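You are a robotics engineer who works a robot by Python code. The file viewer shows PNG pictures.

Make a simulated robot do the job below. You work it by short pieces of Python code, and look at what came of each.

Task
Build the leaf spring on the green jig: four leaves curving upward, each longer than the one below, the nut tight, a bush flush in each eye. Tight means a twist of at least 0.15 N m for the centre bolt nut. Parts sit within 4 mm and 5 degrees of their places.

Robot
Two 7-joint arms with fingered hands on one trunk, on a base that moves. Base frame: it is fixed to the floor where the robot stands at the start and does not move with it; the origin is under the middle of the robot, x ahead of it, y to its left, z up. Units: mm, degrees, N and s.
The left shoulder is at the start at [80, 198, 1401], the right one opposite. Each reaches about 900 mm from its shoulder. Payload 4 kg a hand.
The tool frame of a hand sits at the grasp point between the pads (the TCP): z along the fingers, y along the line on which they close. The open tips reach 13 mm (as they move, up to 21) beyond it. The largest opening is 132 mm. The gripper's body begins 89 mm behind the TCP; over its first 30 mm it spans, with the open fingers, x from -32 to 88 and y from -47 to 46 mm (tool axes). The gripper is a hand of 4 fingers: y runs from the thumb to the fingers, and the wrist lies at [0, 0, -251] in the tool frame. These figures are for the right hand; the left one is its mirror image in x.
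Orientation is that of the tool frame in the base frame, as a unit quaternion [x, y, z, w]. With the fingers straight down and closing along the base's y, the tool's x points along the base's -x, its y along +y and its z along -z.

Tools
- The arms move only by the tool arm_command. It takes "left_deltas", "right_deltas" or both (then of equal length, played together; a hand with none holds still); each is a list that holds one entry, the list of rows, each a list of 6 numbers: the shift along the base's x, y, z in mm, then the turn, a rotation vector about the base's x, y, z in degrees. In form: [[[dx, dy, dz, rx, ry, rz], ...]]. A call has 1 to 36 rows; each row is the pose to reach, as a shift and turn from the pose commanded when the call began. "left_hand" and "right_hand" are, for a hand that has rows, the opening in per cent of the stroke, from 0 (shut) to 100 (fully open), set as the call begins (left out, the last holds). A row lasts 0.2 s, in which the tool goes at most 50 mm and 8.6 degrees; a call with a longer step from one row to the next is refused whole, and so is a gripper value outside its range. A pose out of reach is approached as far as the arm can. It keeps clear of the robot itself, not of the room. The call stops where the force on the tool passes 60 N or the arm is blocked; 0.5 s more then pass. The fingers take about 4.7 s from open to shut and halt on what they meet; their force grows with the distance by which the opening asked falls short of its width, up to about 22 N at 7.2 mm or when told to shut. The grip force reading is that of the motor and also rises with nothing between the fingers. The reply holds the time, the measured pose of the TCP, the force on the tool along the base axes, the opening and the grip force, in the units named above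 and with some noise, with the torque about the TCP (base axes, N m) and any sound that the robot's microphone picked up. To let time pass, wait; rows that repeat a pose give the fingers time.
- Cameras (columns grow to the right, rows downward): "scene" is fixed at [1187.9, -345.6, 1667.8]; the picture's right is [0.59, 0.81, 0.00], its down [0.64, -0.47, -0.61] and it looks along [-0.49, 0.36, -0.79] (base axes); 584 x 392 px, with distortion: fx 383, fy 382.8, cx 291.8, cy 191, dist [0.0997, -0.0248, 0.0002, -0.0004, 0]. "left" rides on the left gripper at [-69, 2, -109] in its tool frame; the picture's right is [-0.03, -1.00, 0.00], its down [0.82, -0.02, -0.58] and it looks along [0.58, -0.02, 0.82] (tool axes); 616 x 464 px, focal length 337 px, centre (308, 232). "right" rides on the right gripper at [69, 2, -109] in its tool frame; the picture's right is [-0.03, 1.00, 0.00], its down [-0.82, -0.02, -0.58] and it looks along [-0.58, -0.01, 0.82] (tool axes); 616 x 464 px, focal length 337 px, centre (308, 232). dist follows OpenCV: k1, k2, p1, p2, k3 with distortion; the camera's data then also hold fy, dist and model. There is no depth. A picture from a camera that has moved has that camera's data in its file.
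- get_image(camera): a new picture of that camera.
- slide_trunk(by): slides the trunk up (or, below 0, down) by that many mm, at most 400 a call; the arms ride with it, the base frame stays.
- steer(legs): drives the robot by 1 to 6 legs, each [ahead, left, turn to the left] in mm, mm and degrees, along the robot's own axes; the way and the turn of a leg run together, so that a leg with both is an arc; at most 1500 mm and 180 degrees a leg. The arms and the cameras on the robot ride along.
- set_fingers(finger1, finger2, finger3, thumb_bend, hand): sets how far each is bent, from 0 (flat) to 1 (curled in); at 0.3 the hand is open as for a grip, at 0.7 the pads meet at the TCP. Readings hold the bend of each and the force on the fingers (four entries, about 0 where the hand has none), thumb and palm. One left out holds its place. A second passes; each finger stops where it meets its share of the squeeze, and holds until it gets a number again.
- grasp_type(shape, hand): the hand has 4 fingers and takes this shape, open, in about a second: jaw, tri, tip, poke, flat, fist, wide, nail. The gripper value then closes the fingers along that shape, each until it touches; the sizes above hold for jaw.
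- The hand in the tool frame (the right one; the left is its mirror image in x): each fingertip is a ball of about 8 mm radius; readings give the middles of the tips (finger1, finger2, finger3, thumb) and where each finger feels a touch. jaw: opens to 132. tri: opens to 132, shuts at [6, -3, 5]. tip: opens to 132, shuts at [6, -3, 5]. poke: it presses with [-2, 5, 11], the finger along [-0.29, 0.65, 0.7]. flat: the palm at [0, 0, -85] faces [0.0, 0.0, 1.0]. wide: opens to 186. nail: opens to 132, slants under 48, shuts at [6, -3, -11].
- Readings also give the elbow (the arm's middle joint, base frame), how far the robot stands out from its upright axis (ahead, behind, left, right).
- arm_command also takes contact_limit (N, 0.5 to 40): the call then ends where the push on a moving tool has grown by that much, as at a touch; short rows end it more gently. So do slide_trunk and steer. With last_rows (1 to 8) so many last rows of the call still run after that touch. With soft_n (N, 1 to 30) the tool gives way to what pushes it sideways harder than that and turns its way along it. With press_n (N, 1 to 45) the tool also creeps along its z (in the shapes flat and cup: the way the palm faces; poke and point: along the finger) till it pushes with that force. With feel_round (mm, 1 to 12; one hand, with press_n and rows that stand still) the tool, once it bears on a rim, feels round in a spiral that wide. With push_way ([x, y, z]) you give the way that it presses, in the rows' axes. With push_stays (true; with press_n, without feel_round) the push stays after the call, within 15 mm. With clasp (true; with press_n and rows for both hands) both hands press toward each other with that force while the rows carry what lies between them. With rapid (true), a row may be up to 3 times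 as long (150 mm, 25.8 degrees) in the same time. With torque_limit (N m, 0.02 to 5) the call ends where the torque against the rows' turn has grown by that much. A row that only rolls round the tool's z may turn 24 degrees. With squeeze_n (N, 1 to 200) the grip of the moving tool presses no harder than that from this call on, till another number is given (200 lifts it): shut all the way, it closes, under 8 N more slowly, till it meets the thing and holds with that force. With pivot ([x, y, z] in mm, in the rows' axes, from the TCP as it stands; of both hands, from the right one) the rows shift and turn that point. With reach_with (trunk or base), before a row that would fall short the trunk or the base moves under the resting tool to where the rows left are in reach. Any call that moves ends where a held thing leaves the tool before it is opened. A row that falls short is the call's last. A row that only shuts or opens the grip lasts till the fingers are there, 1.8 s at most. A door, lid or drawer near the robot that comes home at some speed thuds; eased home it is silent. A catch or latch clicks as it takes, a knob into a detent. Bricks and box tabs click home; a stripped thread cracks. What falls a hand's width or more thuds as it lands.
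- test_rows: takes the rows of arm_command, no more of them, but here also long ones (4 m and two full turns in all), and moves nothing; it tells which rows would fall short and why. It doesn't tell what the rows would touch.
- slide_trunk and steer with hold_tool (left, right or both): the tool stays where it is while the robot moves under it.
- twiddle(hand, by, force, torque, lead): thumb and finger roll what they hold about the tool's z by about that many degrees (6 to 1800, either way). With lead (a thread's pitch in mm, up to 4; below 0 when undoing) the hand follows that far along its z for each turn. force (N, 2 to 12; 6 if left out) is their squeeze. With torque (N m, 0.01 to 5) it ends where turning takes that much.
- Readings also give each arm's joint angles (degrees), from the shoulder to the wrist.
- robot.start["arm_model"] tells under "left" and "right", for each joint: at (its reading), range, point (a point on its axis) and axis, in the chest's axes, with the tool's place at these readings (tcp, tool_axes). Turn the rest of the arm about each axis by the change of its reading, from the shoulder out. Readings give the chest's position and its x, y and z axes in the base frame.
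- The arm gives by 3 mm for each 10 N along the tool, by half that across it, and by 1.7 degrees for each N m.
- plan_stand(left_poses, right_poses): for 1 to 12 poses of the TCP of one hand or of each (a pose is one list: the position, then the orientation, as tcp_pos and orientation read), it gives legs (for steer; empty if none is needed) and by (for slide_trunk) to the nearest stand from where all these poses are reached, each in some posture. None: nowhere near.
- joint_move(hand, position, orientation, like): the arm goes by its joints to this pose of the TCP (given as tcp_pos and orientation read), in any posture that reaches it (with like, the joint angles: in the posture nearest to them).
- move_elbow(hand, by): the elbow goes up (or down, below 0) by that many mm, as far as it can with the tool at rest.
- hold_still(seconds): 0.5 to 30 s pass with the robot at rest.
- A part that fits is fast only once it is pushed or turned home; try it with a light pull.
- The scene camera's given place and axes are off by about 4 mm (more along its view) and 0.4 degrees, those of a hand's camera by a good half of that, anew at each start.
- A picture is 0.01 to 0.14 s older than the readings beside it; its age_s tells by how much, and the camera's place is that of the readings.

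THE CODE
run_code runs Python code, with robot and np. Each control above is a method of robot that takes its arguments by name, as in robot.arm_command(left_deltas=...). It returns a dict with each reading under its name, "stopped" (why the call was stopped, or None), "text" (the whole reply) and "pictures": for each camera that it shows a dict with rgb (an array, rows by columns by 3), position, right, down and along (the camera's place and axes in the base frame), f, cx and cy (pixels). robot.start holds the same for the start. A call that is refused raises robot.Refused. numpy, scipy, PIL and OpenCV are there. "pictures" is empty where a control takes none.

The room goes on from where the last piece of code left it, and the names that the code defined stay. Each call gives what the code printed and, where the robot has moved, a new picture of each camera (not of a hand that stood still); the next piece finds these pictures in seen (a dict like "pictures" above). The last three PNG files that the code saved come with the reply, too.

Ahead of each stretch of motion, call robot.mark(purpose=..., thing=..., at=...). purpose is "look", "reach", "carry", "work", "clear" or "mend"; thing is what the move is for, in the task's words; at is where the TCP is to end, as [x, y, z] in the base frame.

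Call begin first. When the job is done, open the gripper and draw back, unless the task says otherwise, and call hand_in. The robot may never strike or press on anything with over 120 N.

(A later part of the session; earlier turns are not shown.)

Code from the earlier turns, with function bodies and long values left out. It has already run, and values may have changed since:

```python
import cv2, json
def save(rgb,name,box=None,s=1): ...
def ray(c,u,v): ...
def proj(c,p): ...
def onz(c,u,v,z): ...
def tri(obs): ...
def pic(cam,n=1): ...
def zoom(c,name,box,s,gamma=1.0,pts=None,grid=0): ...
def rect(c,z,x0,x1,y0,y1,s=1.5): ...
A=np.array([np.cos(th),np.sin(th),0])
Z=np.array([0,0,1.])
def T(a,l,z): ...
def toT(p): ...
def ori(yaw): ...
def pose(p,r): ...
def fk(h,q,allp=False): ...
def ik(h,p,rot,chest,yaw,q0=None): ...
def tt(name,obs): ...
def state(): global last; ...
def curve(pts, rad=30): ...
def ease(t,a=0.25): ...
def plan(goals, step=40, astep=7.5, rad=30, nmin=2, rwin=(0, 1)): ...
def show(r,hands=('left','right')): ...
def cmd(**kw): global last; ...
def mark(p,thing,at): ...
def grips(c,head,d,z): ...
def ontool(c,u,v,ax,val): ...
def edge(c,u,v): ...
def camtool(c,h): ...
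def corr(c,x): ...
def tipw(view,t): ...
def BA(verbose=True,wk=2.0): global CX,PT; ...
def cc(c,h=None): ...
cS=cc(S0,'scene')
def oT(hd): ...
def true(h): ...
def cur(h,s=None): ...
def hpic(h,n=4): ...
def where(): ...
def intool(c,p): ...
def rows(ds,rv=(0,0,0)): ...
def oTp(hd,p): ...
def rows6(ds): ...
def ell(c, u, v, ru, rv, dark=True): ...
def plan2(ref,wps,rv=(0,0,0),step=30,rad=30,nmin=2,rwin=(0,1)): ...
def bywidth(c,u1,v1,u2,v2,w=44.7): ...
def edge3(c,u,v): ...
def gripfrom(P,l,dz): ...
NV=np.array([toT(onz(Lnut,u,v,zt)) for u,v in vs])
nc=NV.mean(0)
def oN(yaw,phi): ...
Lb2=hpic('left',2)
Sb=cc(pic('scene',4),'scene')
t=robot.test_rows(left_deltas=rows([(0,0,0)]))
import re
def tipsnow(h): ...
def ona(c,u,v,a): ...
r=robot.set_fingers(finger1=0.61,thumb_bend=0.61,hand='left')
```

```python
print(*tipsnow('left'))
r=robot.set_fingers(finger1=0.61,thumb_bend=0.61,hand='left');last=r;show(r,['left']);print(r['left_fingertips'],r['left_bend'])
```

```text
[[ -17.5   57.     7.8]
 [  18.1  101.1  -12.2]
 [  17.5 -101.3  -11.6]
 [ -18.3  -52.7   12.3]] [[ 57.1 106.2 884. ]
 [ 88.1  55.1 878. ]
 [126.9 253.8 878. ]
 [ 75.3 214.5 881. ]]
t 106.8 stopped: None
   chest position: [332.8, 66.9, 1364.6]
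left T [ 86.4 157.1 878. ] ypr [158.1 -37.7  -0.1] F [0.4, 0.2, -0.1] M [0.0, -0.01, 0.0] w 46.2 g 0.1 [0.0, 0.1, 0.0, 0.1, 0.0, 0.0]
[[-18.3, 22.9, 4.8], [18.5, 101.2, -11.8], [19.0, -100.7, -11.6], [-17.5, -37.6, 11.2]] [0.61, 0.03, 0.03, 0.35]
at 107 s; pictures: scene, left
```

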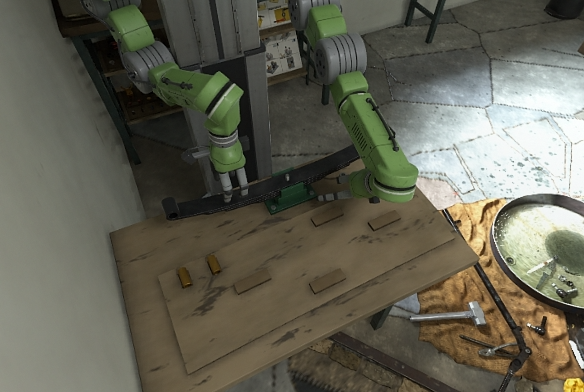

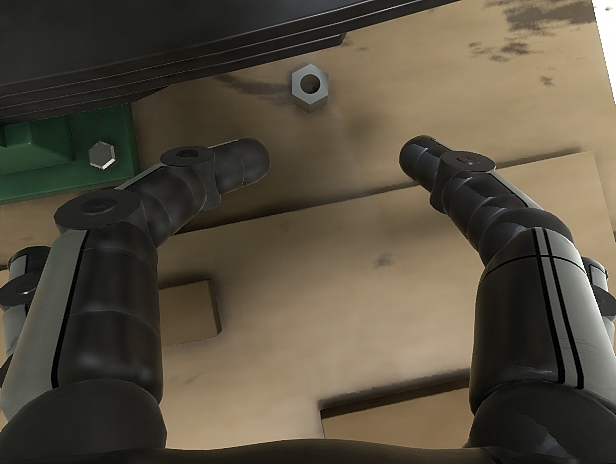

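```python
r=robot.set_fingers(thumb_bend=0.61,hand='left');last=r;show(r,['left']);print(r['left_fingertips'],r['left_bend'])
```

```text
t 107.9 stopped: None
   chest position: [332.8, 66.9, 1364.6]
left T [ 86.4 157.1 878. ] ypr [158.1 -37.7  -0.1] F [-0.7, 0.5, 0.3] M [-0.02, 0.0, 0.01] w 27.2 g 0.1 [0.1, 0.0, 0.0, 0.1, 0.0, 0.0]
[[-18.3, 22.9, 4.8], [18.5, 101.2, -11.8], [19.0, -100.7, -11.6], [-18.0, -19.7, 3.7]] [0.61, 0.03, 0.03, 0.61]
at 108 s; pictures: scene, left
```

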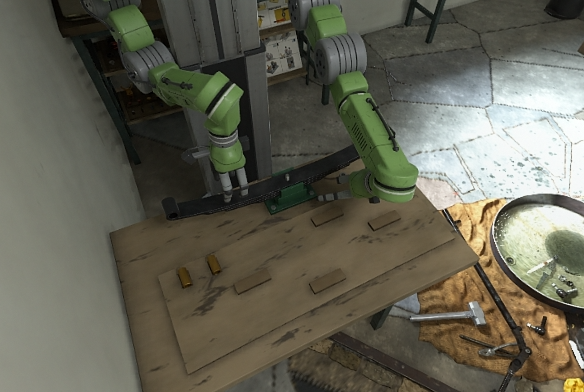

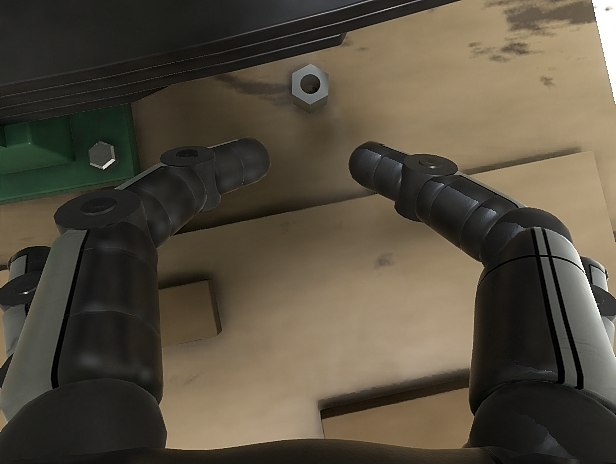

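```python
PIN=np.array([-18,1.5,4.4])
ro=oN(3,26)
def tcpfor(p,ro,off): return p-ro.apply(off)
r=cmd(**plan({'left':([tcpfor(T(50,171.5,880),ro,PIN),tcpfor(T(32,171.5,854),ro,PIN)],ro)},step=14,rad=15,rwin=(0,0.7)))
where()
Lb=hpic('left',3)
zoom(Lb,'a.png',(150,40,470,260),4.5,0.5,grid=10)
```

```text
t 109.5 stopped: None
   left joints allow a turn about the tool's z of: [220.0, -150.0]
   chest position: [332.3, 67.2, 1364.6]
left T [ 49.8 174.2 850.2] ypr [172.2 -26.3   0.2] F [0.4, -0.8, -0.5] M [0.0, 0.01, -0.01] w 28.1 g 0.1 [0.0, 0.0, 0.1, 0.0, 0.0, 0.1]
left cam T [50.33, 174.58, 850.72] [92.83, -26.23, 0.32]
right cam T [3.29, -150.37, 947.64] [0.28, 3.19, -0.26]
at 109 s; pictures: scene, left, a.png
```

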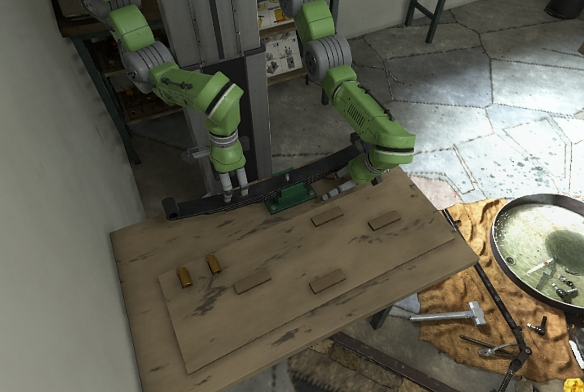

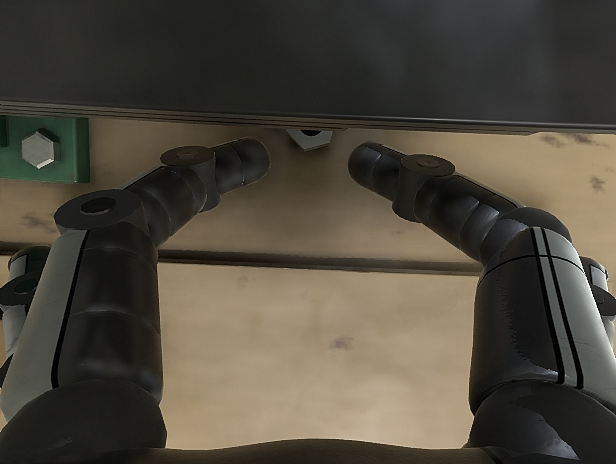

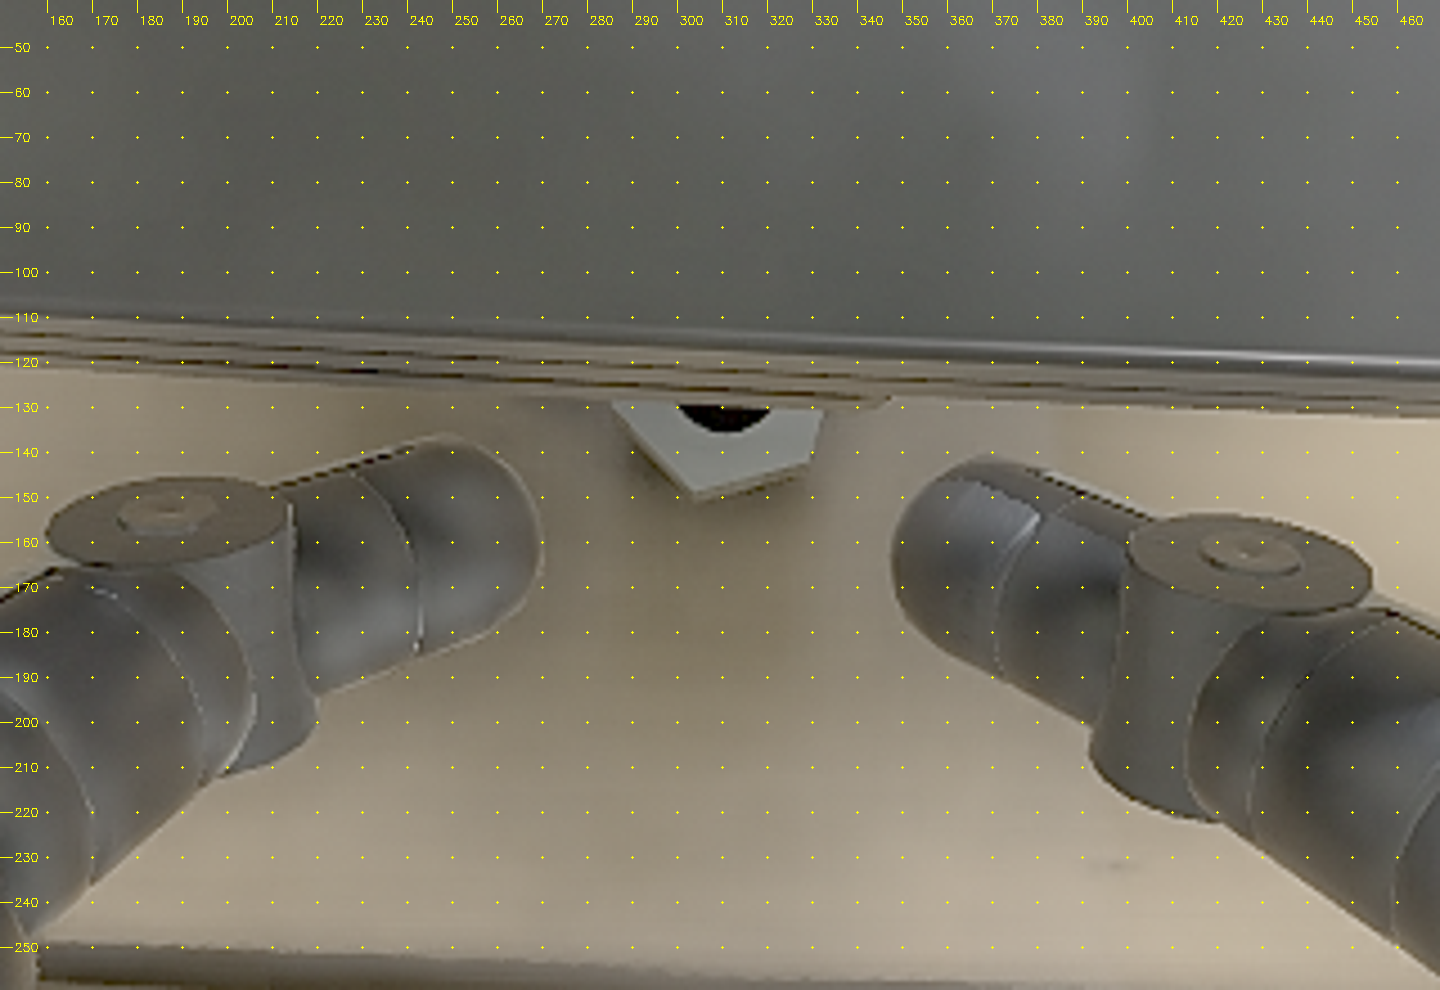

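```python
p=toT(onz(Lb,304.3,148.8,830.7));print(p,NV[2],toT(onz(Lb,329.5,141.5,830.7)),NV[1])
nut=nc+(p-NV[2]);print('nut',nut)
tt('L2 corner',[(Lb,338,130),(Lb2,338,44.5)])
for z in (872,876,880): print(toT(onz(Lb,170,121.3,z)))
print(toT(Lb['tcp']+Lb['rot'].apply(PIN)), toT(onz(Lb,309,162,854.5)))
```

```text
[ 25.4 169.6 830.7] [ 25.5 170.8 830.7] [ 21.7 180.  830.7] [ 22.  181.1 830.7]
nut [ 14.8 171.6 830.7]
L2 corner [723.  191.2 879.2] T [ 23.9 179.5 879.2] [0.4, 0.4]
[ 23.8 129.3 872. ]
[ 24.4 130.9 876. ]
[ 24.9 132.5 880. ]
[ 32.3 172.2 854.7] [ 31.9 171.8 854.5]
at 109 s; pictures: none, as the robot has not moved
```

```python
r=cmd(**plan({'left':([tcpfor(T(19,171.5,832.5),ro,PIN),tcpfor(T(15.8,171.5,828.6),ro,PIN)],ro)},step=6,rad=3),contact_limit=3,squeeze_n=8)
where();print(tipsnow('left')[1])
if r['stopped'] is None:
    r=robot.set_fingers(finger1=0.69,thumb_bend=0.69,hand='left');last=r;show(r,['left']);print(r['left_fingertips'],r['left_bend'],r.get('left_touch'))
```

```text
t 111.6 stopped: stopped in row 7 (left hand): the force on the tool changed by as much as was asked; the commanded pose now lies on the row's line, as far along as the tool got
   left joints allow a turn about the tool's z of: [220.0, -150.0]
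   chest position: [332.4, 67.4, 1364.6]
   stopped in row 7 (left hand): the force on the tool changed by as much as was asked; the commanded pose now lies on the row's line, as far along as the tool got
left T [ 37.1 173.2 825.8] ypr [172.9 -26.1  -0.2] F [-0.2, -0.4, -0.6] M [-0.01, 0.01, 0.0] w 26.9 g 0.2 [0.1, 0.1, 0.0, 0.1, 0.1, 0.1]
left cam T [36.78, 173.83, 826.96] [93.61, -26.13, -0.16]
right cam T [3.36, -150.26, 947.63] [0.29, 3.2, -0.26]
[[ 19.5 149.  830. ]
 [ 63.2  73.8 829. ]
 [ 51.6 275.2 830. ]
 [ 17.8 190.4 832. ]]
at 112 s; pictures: scene, left
```

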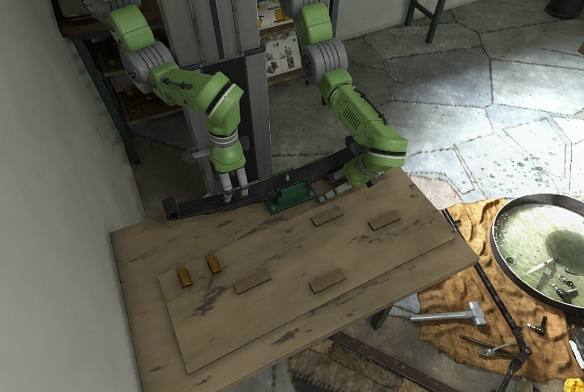

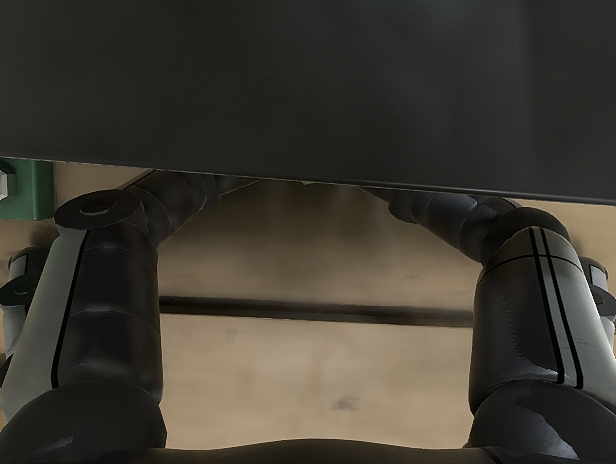

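```python
ro=oN(3.3,23.3)
r=cmd(**plan({'left':([tcpfor(T(15.8,171.3,829.2),ro,PIN)],ro)},step=2,nmin=3),contact_limit=3)
where();print(tipsnow('left')[1])
if r['stopped'] is None:
    r=robot.set_fingers(finger1=0.69,thumb_bend=0.69,hand='left');last=r;show(r,['left']);print(r['left_fingertips'],r['left_bend'],r.get('left_touch'))
```

```text
t 112.5 stopped: stopped in row 2 (left hand): the force on the tool changed by as much as was asked; the commanded pose now lies on the row's line, as far along as the tool got
   left joints allow a turn about the tool's z of: [220.0, -150.0]
   chest position: [332.3, 67.1, 1364.6]
   stopped in row 2 (left hand): the force on the tool changed by as much as was asked; the commanded pose now lies on the row's line, as far along as the tool got
left T [ 38.1 174.2 826.2] ypr [172.6 -25.2  -0.1] F [-0.7, 0.4, 1.3] M [-0.07, 0.03, 0.01] w 25.9 g 0.2 [1.5, 0.0, 0.0, 0.0, 0.0, 0.0]
left cam T [37.56, 174.75, 828.27] [93.28, -25.31, -0.16]
right cam T [3.55, -150.41, 947.44] [0.29, 3.19, -0.24]
[[ 19.5 149.  830. ]
 [ 63.2  73.8 830. ]
 [ 51.6 275.2 830. ]
 [ 17.8 190.4 832. ]]
at 113 s; pictures: scene
```

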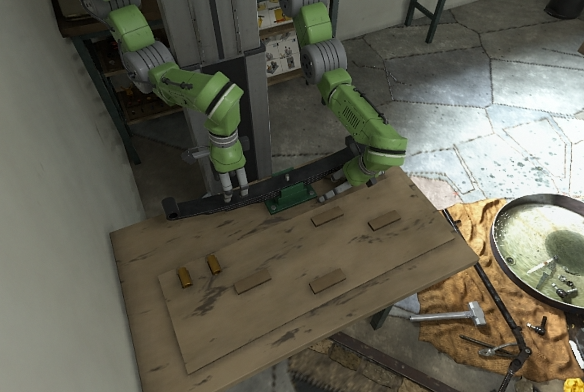

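```python
print(r['left_fingertips'],r.get('left_touch'))
p,ro_=true('left')
for t_ in r['left_touch']:
    if t_: print(toT(p+ro_.apply(t_)), toT(p+ro_.apply(r['left_fingertips'][0])))
print([toT(p+ro_.apply(x)) for x in r['left_fingertips']])
Lb=hpic('left',3);Sb=cc(pic('scene',5),'scene')
zoom(Lb,'a.png',(150,120,470,260),4.5,0.4,grid=10,pts=proj(Lb,[T(*(x+nut-nc)) for x in NV]))
zoom(Sb,'b.png',(300,140,400,215),12,0.6,grid=10)
```

```text
[[-18.3, 22.9, 4.8], [18.5, 101.2, -11.8], [19.0, -100.7, -11.6], [-18.0, -18.1, 2.8]] [[-13.9, 21.9, 13.5], None, None, None]
[ 20.5 151.9 822. ] [ 20.3 150.8 831.7]
[array([ 20.3, 150.8, 831.7]), array([ 65. ,  74.9, 830.8]), array([ 54. , 276.5, 830.9]), array([ 19.1, 191.8, 833.5])]
at 113 s; pictures: a.png, b.png
```

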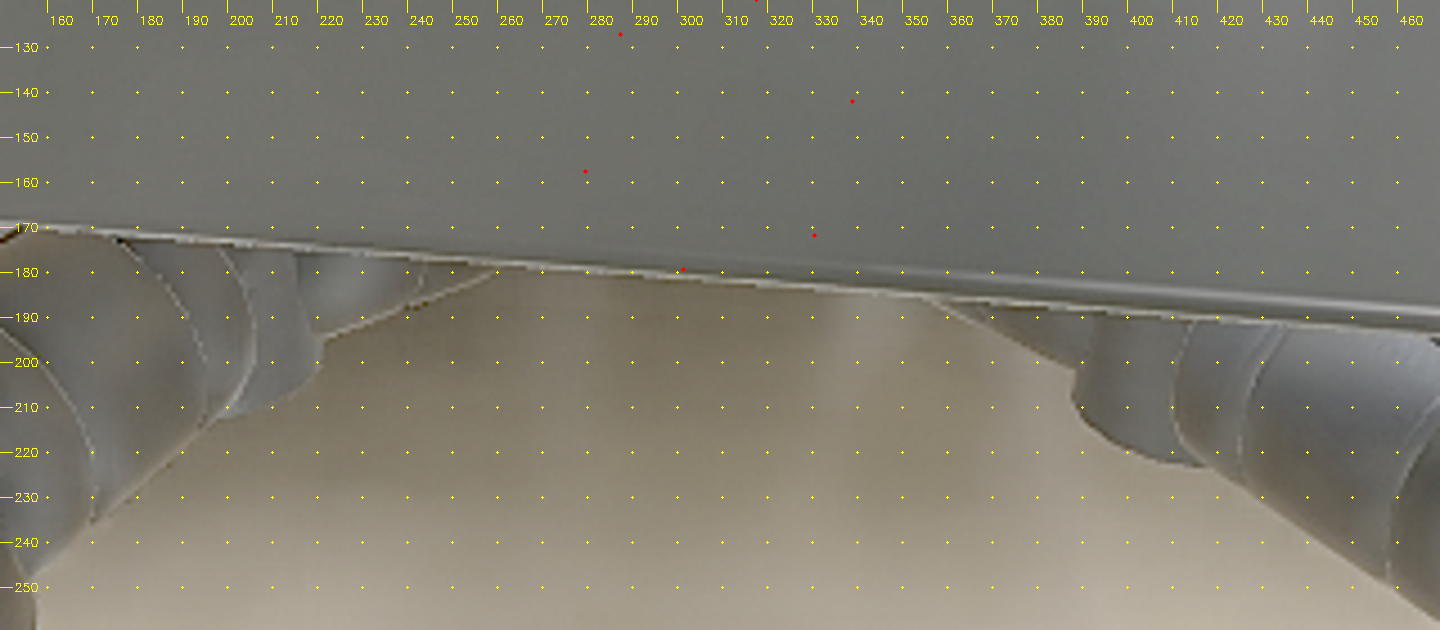

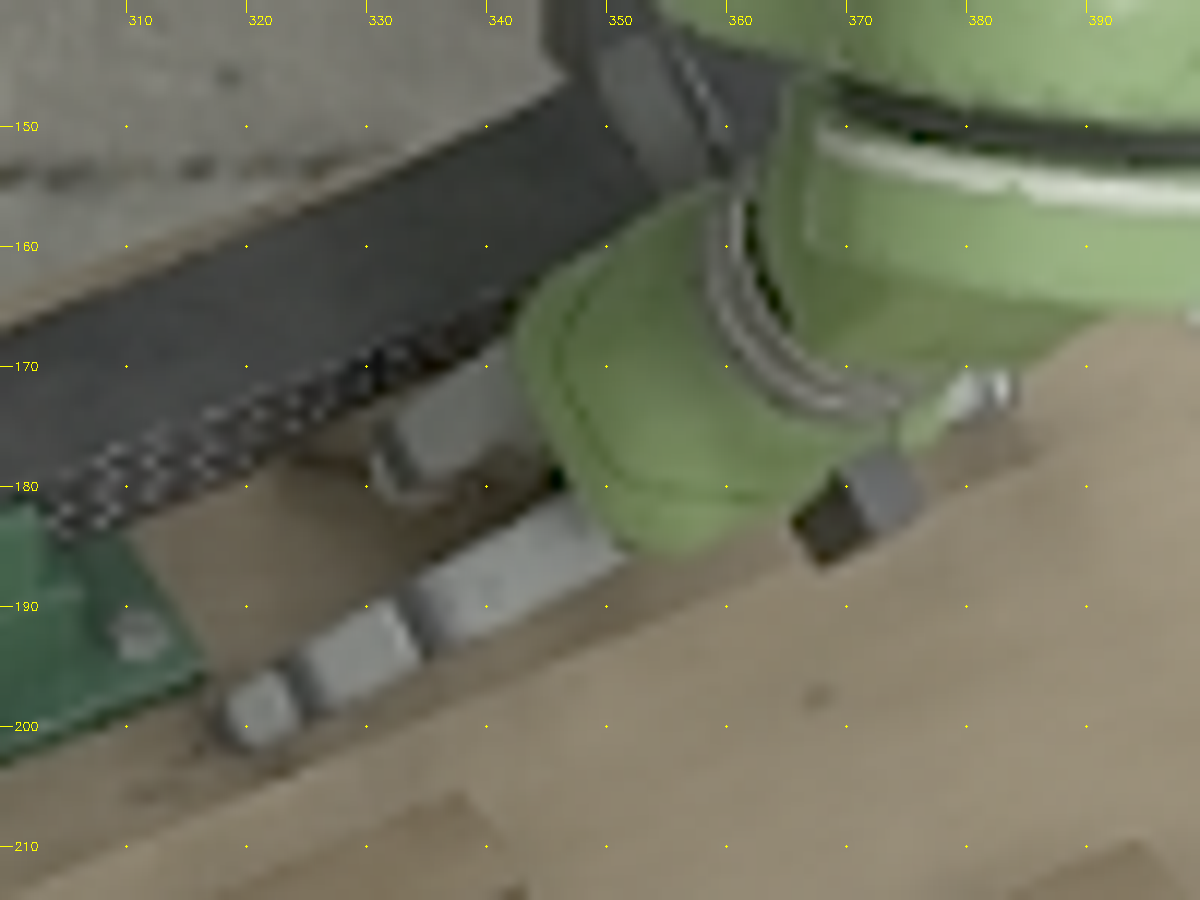

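```python
r=cmd(left_deltas=rows([(-1.5,0,0.6),(-3,0,0.6),(-4.2,0,0.6)]),contact_limit=4)
where();print(tipsnow('left')[1])
if r['stopped'] is None:
    r=robot.set_fingers(finger1=0.69,thumb_bend=0.69,hand='left');last=r;show(r,['left']);print(r['left_fingertips'],r['left_bend'],r.get('left_touch'))
```

```text
t 113.4 stopped: None
   left joints allow a turn about the tool's z of: [220.0, -150.0]
   chest position: [332.2, 67.2, 1364.6]
left T [ 33.9 173.8 827.7] ypr [172.5 -25.2  -0.2] F [0.8, 0.3, 0.3] M [-0.03, 0.0, -0.01] w 26.5 g 0.0 [0.1, 0.0, 0.0, 0.0, 0.0, 0.0]
left cam T [32.5, 174.51, 828.21] [93.29, -25.19, -0.23]
right cam T [3.19, -150.38, 947.64] [0.28, 3.19, -0.26]
[[ 15.4 149.2 830. ]
 [ 59.1  74.1 830. ]
 [ 47.5 275.4 831. ]
 [ 13.6 190.6 832. ]]
t 114.7 stopped: None
   chest position: [333.0, 67.2, 1365.5]
left T [ 33.7 173.  829.8] ypr [172.5 -25.2  -0.2] F [0.7, 1.0, 3.0] M [-0.04, 0.07, -0.02] w 16.2 g 4.8 [5.9, 0.1, 0.0, 0.0, 4.6, 0.0]
[[-17.3, 23.6, 7.3], [18.5, 101.2, -11.8], [19.0, -100.7, -11.6], [-17.4, -7.7, 2.9]] [0.6, 0.03, 0.03, 0.68] [[-16.1, 19.9, 8.6], None, None, [-18.7, -3.0, 4.3]]
at 115 s; pictures: scene, left
```

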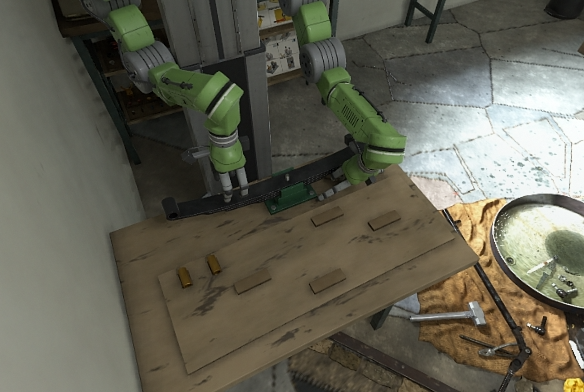

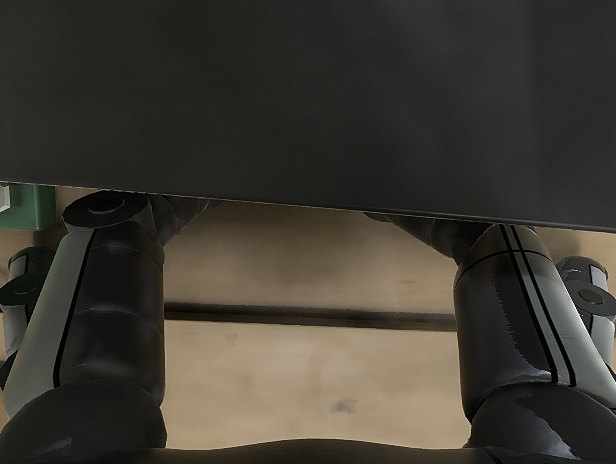

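```python
PN=np.array([-17.4,8,6])
p,ro_=true('left');q=p+ro_.apply(PN);print(toT(q))
ro=oN(2,14)
mark('carry','nut',tcpfor(q+31*A,ro,PN))
r=cmd(**plan({'left':([tcpfor(q+3*A+1.0*Z,ro_,PN),tcpfor(q+31*A+1.5*Z,ro,PN)],ro)},step=5,rad=2,rwin=(0.1,1)))
print(r['left_fingertips'],r['left_bend'],r.get('left_touch'));where()
Lb=hpic('left',3)
zoom(Lb,'a.png',(190,80,430,240),6,0.5,grid=10)
```

```text
[ 15.2 165.4 832.2]
t 116.8 stopped: None
   left joints allow a turn about the tool's z of: [230.0, -150.0]
   chest position: [332.9, 67.1, 1365.5]
left T [ 63.3 171.  832.6] ypr [171.4 -14.    0. ] F [-1.5, 1.2, 1.5] M [-0.06, 0.09, -0.05] w 16.2 g 5.4 [5.7, 0.0, 0.0, 0.1, 4.4, 0.0]
[[-17.4, 25.4, 7.8], [18.5, 101.2, -11.8], [19.0, -100.7, -11.6], [-17.9, -4.8, 2.1]] [0.59, 0.03, 0.03, 0.71] [[-17.3, 21.7, 8.5], None, None, [-19.2, 1.0, 2.5]]
left cam T [64.68, 173.37, 832.5] [91.96, -14.05, 0.2]
right cam T [3.29, -150.37, 947.64] [0.28, 3.19, -0.26]
at 117 s; pictures: scene, left, a.png
```

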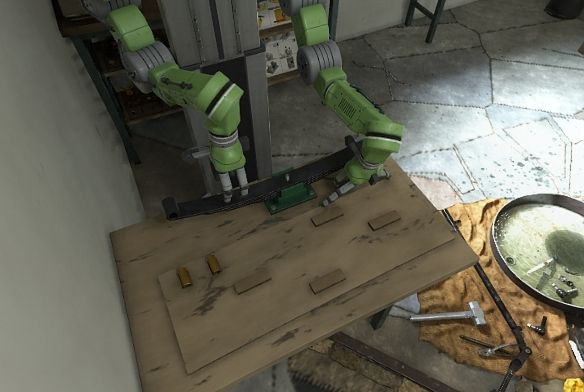

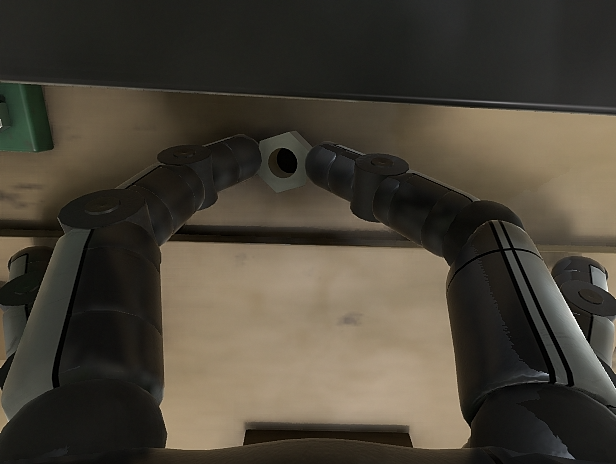

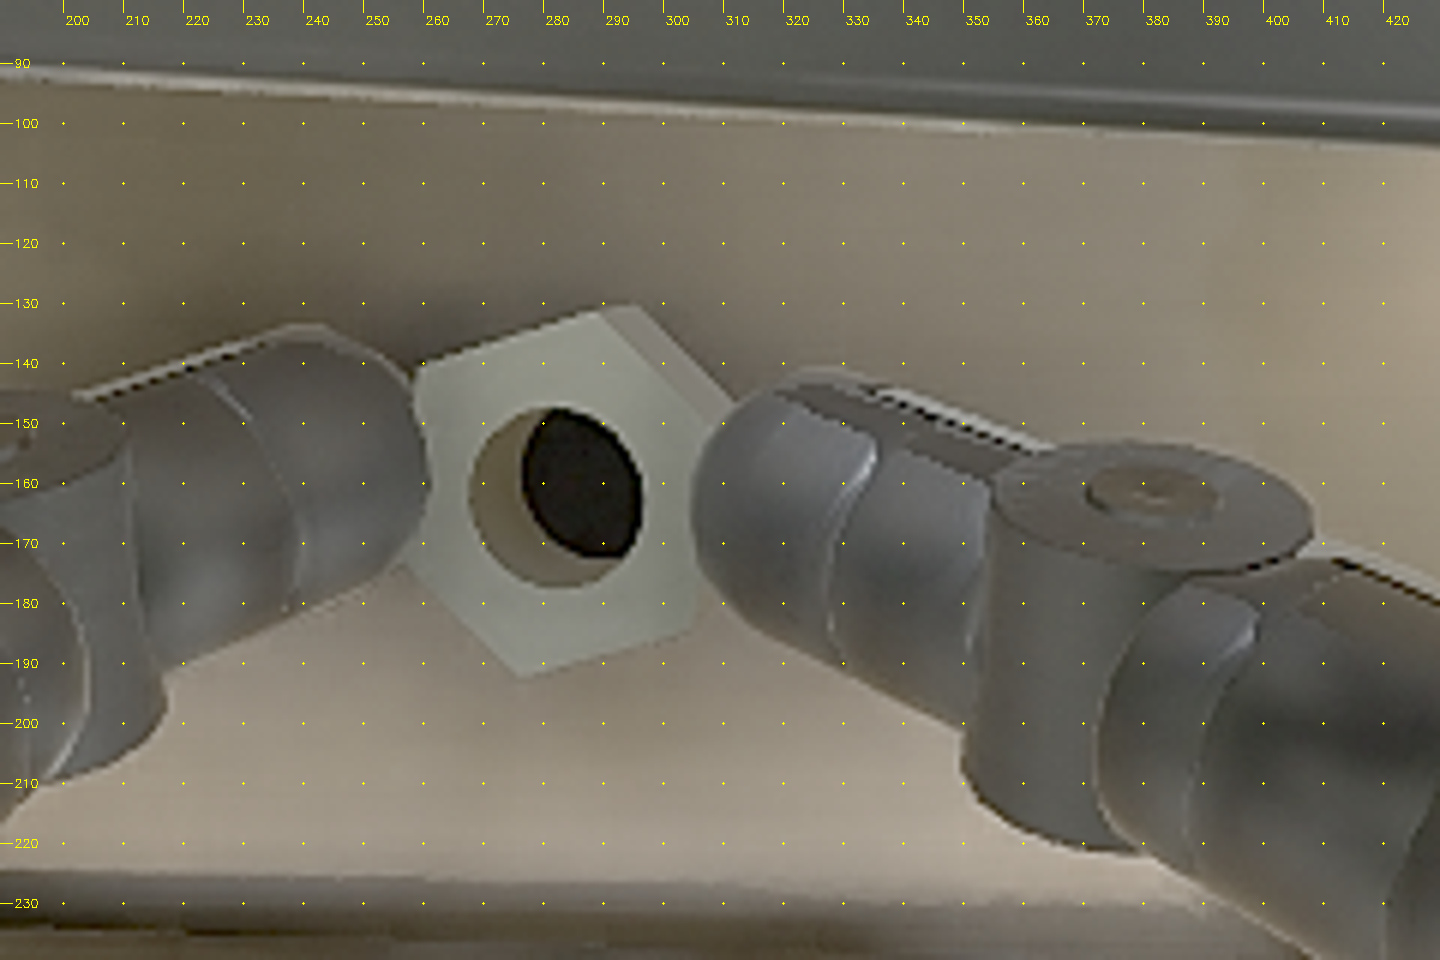

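```python
PN=np.array([-17.6,11,8])
p,ro_=true('left');q=p+ro_.apply(PN);print(toT(q))
ro=oN(0,0)
r=cmd(**plan({'left':([tcpfor(q+1.5*A+2*Z,ro,PN)],ro)},step=5,astep=5))
mark('reach','nut',tcpfor(q,ro,PN))
r=robot.grasp_type(shape='nail',hand='left');last=r;show(r,['left']);print(r['left_fingertips'],r['left_bend']);where()
Lb=hpic('left',3)
zoom(Lb,'a.png',(190,80,430,240),6,0.5,grid=10)
```

```text
[ 46.1 161.7 829.1]
t 118.0 stopped: None
   left joints allow a turn about the tool's z of: [230.0, -130.0]
   chest position: [332.7, 67.2, 1365.4]
left T [ 63.9 171.5 839.3] ypr [169.4   0.2  -0.2] F [0.0, 0.6, 0.1] M [0.03, 0.01, 0.01] w 16.5 g 3.8 [4.1, 0.1, 0.0, 0.0, 3.9, 0.1]
t 118.9 stopped: None
   chest position: [332.8, 67.1, 1365.4]
left T [ 64.3 171.6 839.6] ypr [169.4   0.1  -0.2] F [0.6, 0.7, 1.4] M [-0.05, -0.04, -0.03] w 128.6 g 0.0 [0.1, 0.5, 0.2, 0.1, 0.1, 0.0]
[[-18.1, 72.5, 6.0], [18.2, 75.6, 3.3], [17.8, -74.9, 4.5], [-19.7, -72.6, 5.8]] [0.3, 0.28, 0.29, 0.32]
left cam T [64.03, 172.99, 840.05] [90.13, 0.04, -0.21]
right cam T [3.19, -150.38, 947.64] [0.28, 3.19, -0.26]
at 119 s; pictures: scene, left, a.png
```

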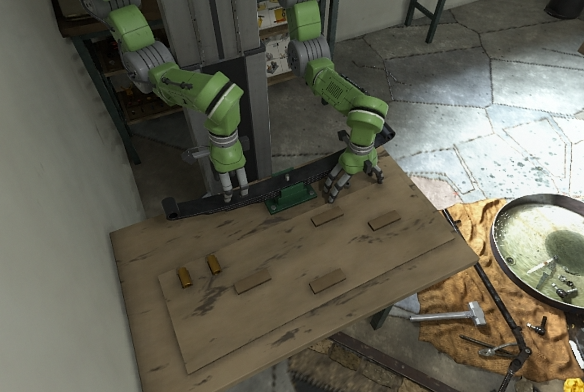

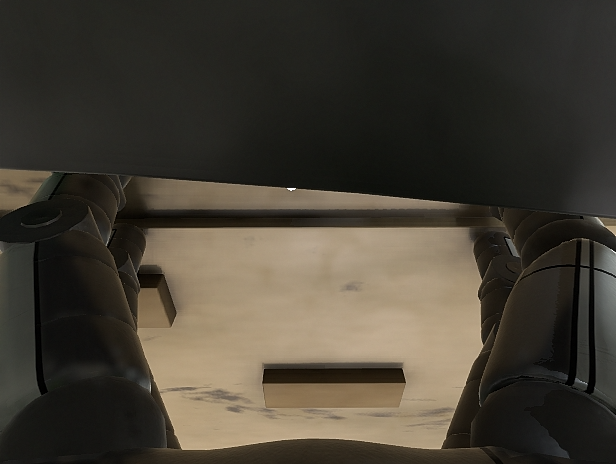

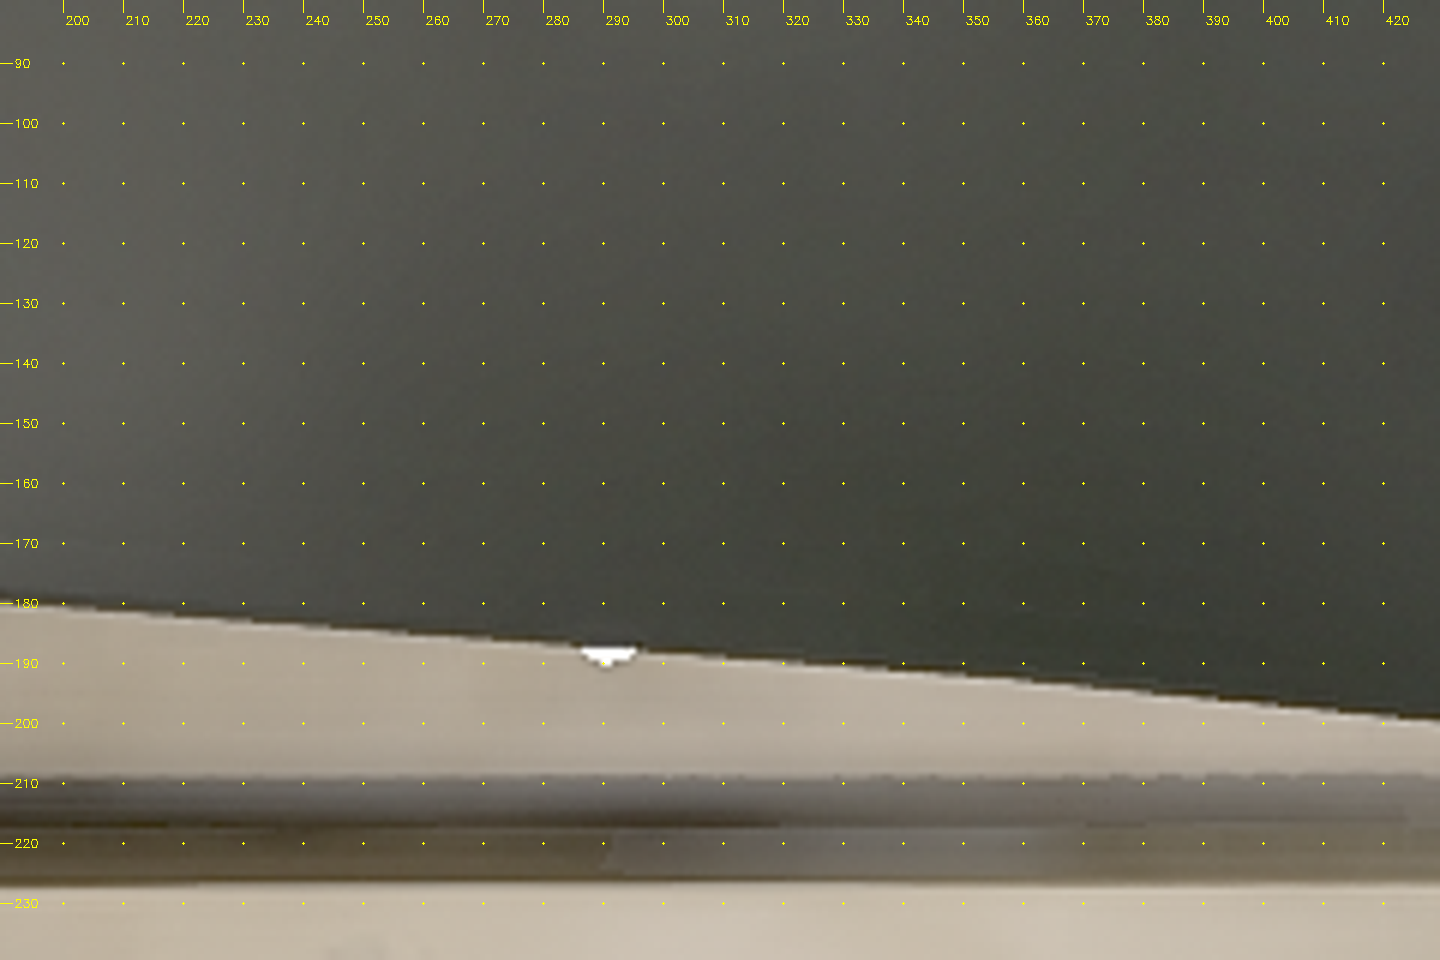

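```python
for z in (819,820,821,822):
    b=toT(onz(Lb,300,217.4,z));print(b,toT(ona(Lb,300,226.6,b[0])))
print('nut vertex',toT(onz(Lb,290.3,190.5,831.5)))
print(r.get('left_touch'),[toT(Lb['tcp']+Lb['rot'].apply(t_)) for t_ in r['left_touch'] if t_])
for u,v in [(0,168),(190,179.5),(300,188),(430,199),(610,220)]: print('spring top edge',toT(ona(Lb,u,v,24.8)))
Sb=cc(pic('scene',5),'scene');Rb=hpic('right',3)
zoom(Sb,'b.png',(300,110,410,215),11,0.6,grid=10)
zoom(Rb,'c.png',(170,330,400,440),6,0.5,grid=10)
```

```text
[ 79.7 168.  819. ] [ 79.7 168.1 826.4]
[ 79.1 168.1 820. ] [ 79.1 168.2 827.4]
[ 78.4 168.1 821. ] [ 78.4 168.2 828.3]
[ 77.8 168.1 822. ] [ 77.8 168.2 829.2]
nut vertex [ 59.4 164.2 831.5]
[None, [18.2, 75.7, 13.1], None, None] [array([ 82.4,  97.4, 826.7])]
spring top edge [ 24.8 112.5 889.3]
spring top edge [ 24.8 148.6 892.5]
spring top edge [ 24.8 168.5 895. ]
spring top edge [ 24.8 190.6 898.1]
spring top edge [ 24.8 217.4 903.8]
at 119 s; pictures: b.png, c.png
```

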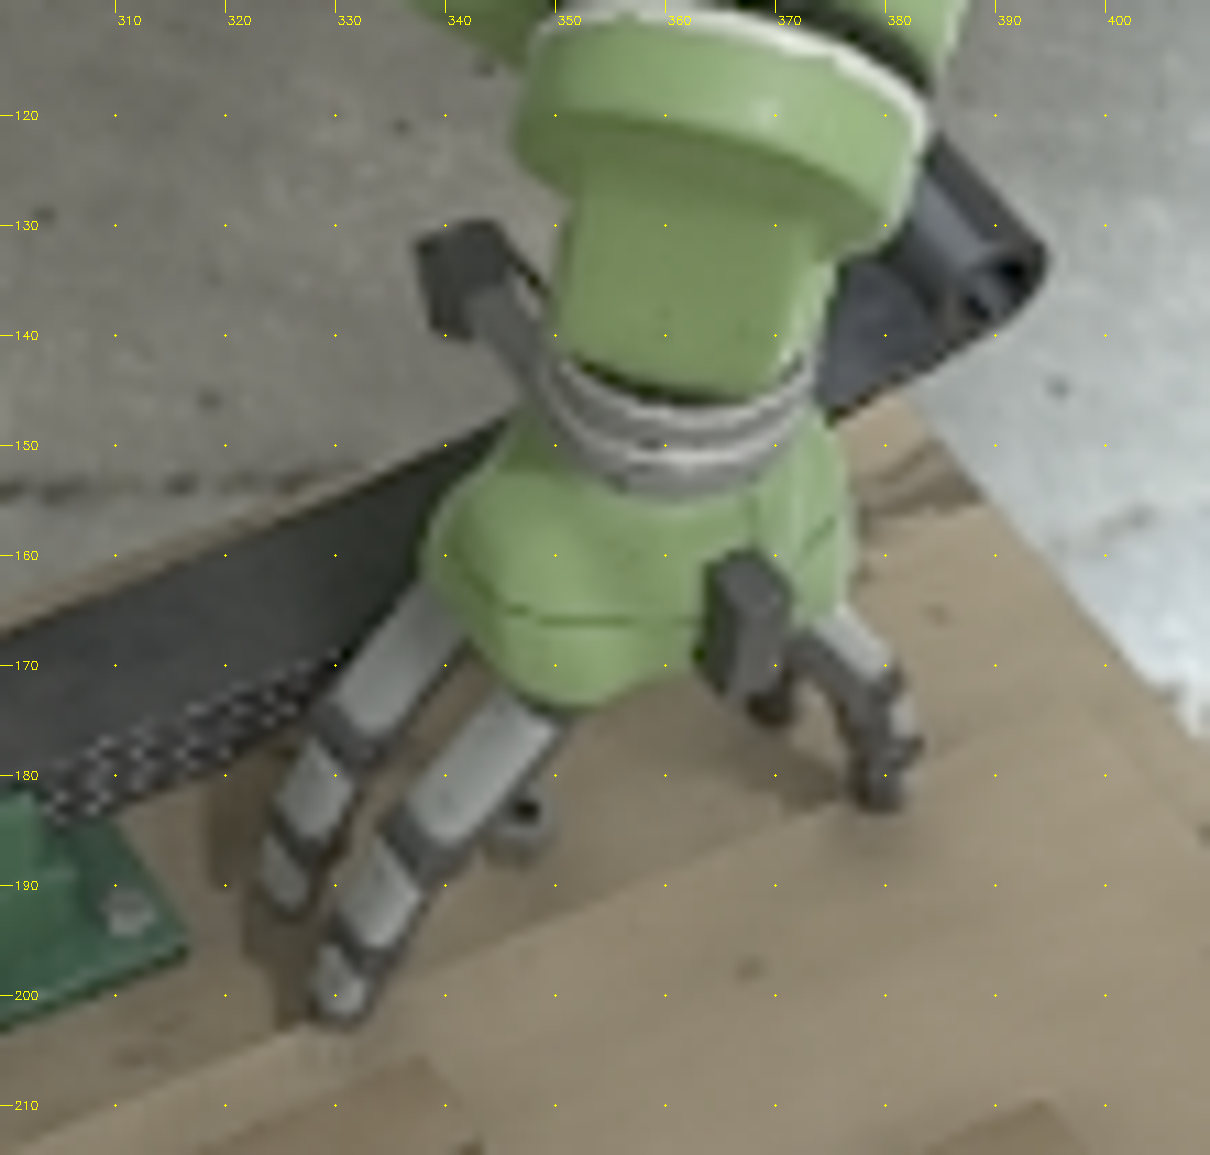

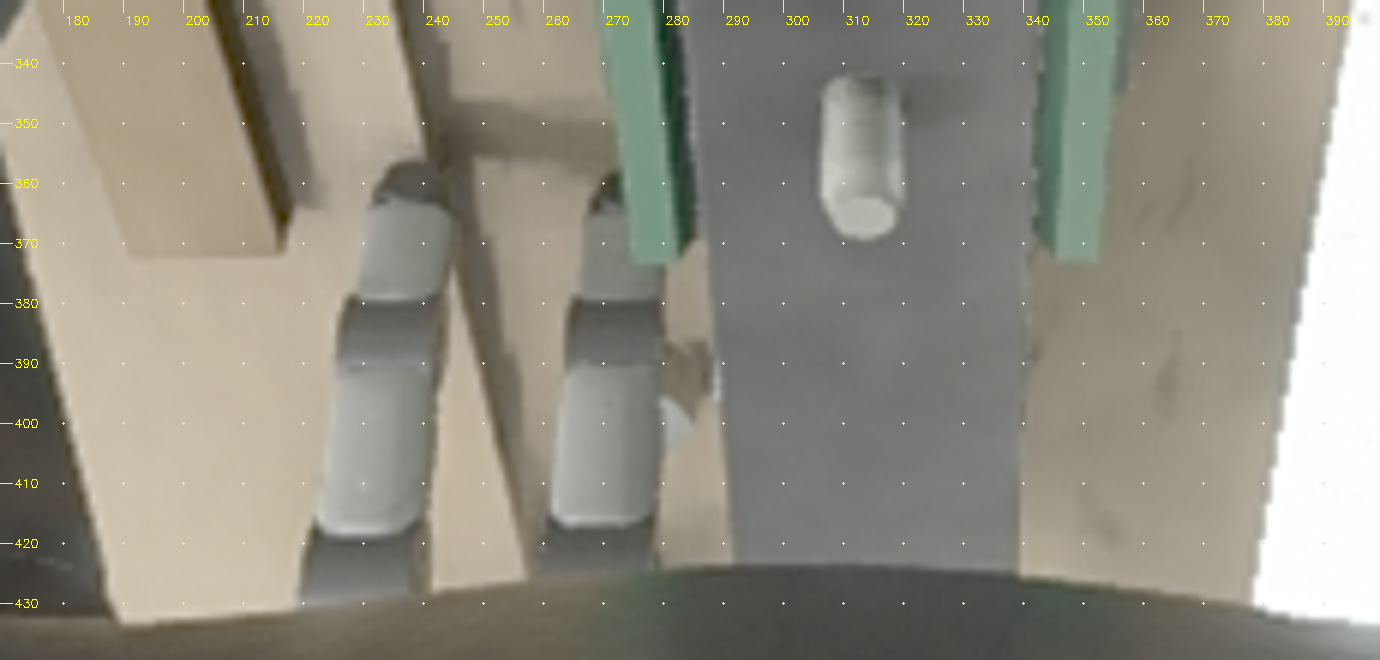

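```python
print('nut by scene',toT(onz(Sb,347.3,183.2,831)),toT(onz(cS,342.7,174.3,831)))
r=robot.grasp_type(shape='tip',hand='left');last=r
PT_=np.array([-18,0,5.])
ro=oN(-3,-10)
r=cmd(**plan({'left':([tcpfor(T(48,168,838),oN(0,-3),PT_),tcpfor(T(50.5,164.8,834),ro,PT_)],ro)},nmin=17,rad=3),left_hand=22,contact_limit=4)
where();print(tipsnow('left')[1])
```

```text
nut by scene [ 48.5 166.7 831. ] [ 14.9 171.5 831. ]
t 123.4 stopped: None
   left joints allow a turn about the tool's z of: [230.0, -120.0]
   chest position: [332.7, 67.2, 1365.4]
left T [ 67.1 163.2 841.7] ypr [166.5  10.1  -0. ] F [-0.4, -0.5, -0.5] M [0.0, 0.02, -0.05] w 28.6 g 0.1 [0.0, 0.0, 0.0, 0.1, 0.0, 0.0]
left cam T [66.59, 163.83, 841.03] [87.09, 9.93, 0.11]
right cam T [3.1, -150.4, 947.64] [0.28, 3.19, -0.27]
[[ 49.2 142.4 833. ]
 [ 84.3 139.9 839. ]
 [ 87.1 184.2 839. ]
 [ 52.  186.7 833. ]]
at 123 s; pictures: scene, left
```

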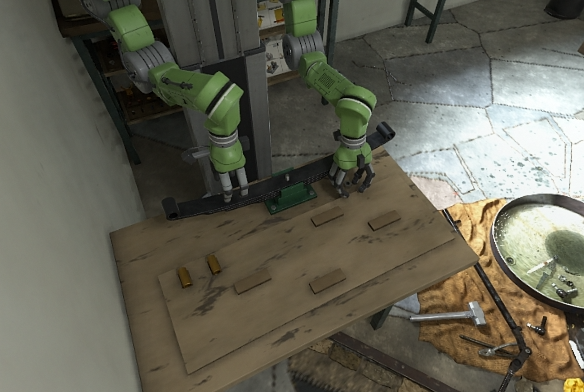

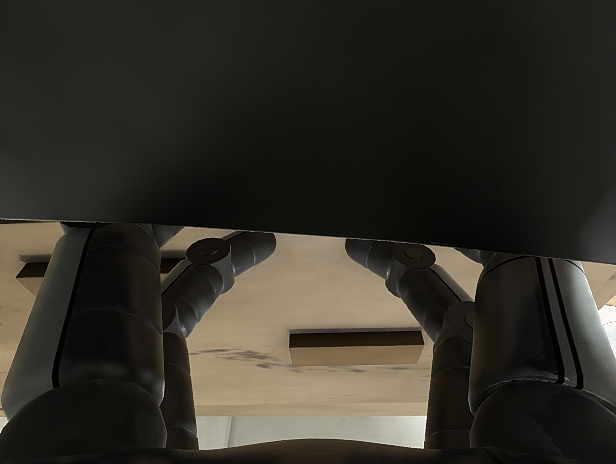

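```python
r=cmd(left_deltas=rows([(-0.5,0.5,-1.2),(-1,1,-2.4),(-1,1,-3.4),(-1,1,-4.2)]),contact_limit=3)
print(r['left_fingertips'],r.get('left_touch'));print(tipsnow('left')[1])
r=cmd(left_deltas=rows([(0,0,0)]),left_hand=0,squeeze_n=6)
print(r['left_fingertips'],r.get('left_touch'));print(tipsnow('left')[1])
Sb=cc(pic('scene',5),'scene');Rb=hpic('right',3)
zoom(Sb,'b.png',(300,130,400,215),11,0.6,grid=10)
zoom(Rb,'c.png',(200,350,340,440),8,0.5,grid=10)
```

```text
t 124.7 stopped: stopped in row 4 (left hand): the force on the tool changed by as much as was asked; the commanded pose now lies on the row's line, as far along as the tool got
   left joints allow a turn about the tool's z of: [230.0, -120.0]
   chest position: [331.1, 66.8, 1365.8]
   stopped in row 4 (left hand): the force on the tool changed by as much as was asked; the commanded pose now lies on the row's line, as far along as the tool got
left T [ 66.2 164.1 839.6] ypr [166.5  10.1   0.1] F [-0.9, -0.3, 1.3] M [-0.03, -0.01, 0.04] w 28.7 g 0.0 [0.0, 0.7, 0.8, 0.1, 0.0, 0.0]
[[-17.4, 22.2, 4.4], [18.4, 21.5, 5.1], [18.3, -22.0, 5.2], [-17.5, -23.0, 5.7]] [None, [14.0, 20.9, 14.7], [13.6, -21.3, 14.6], None]
[[ 48.  143.2 832. ]
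 [ 84.1 140.9 838. ]
 [ 86.  185.  838. ]
 [ 50.7 188.5 832. ]]
t 126.6 stopped: None
   left joints allow a turn about the tool's z of: [230.0, -120.0]
   chest position: [331.4, 66.9, 1365.8]
left T [ 65.5 165.6 838.1] ypr [166.5  10.1  -0. ] F [0.4, 0.4, 0.1] M [0.01, -0.01, 0.0] w 10.4 g 4.1 [5.7, 0.1, 0.0, 0.1, 5.8, 0.0]
[[-18.4, 14.9, 5.4], [17.5, 5.8, 5.4], [18.3, -6.4, 3.9], [-17.5, -16.0, 4.4]] [[-17.6, 9.0, 5.0], None, None, [-19.2, -9.1, 5.1]]
[[ 48.7 150.5 832. ]
 [ 84.1 157.1 838. ]
 [ 84.8 169.5 839. ]
 [ 50.  181.2 832. ]]
at 127 s; pictures: scene, left, b.png, c.png
```

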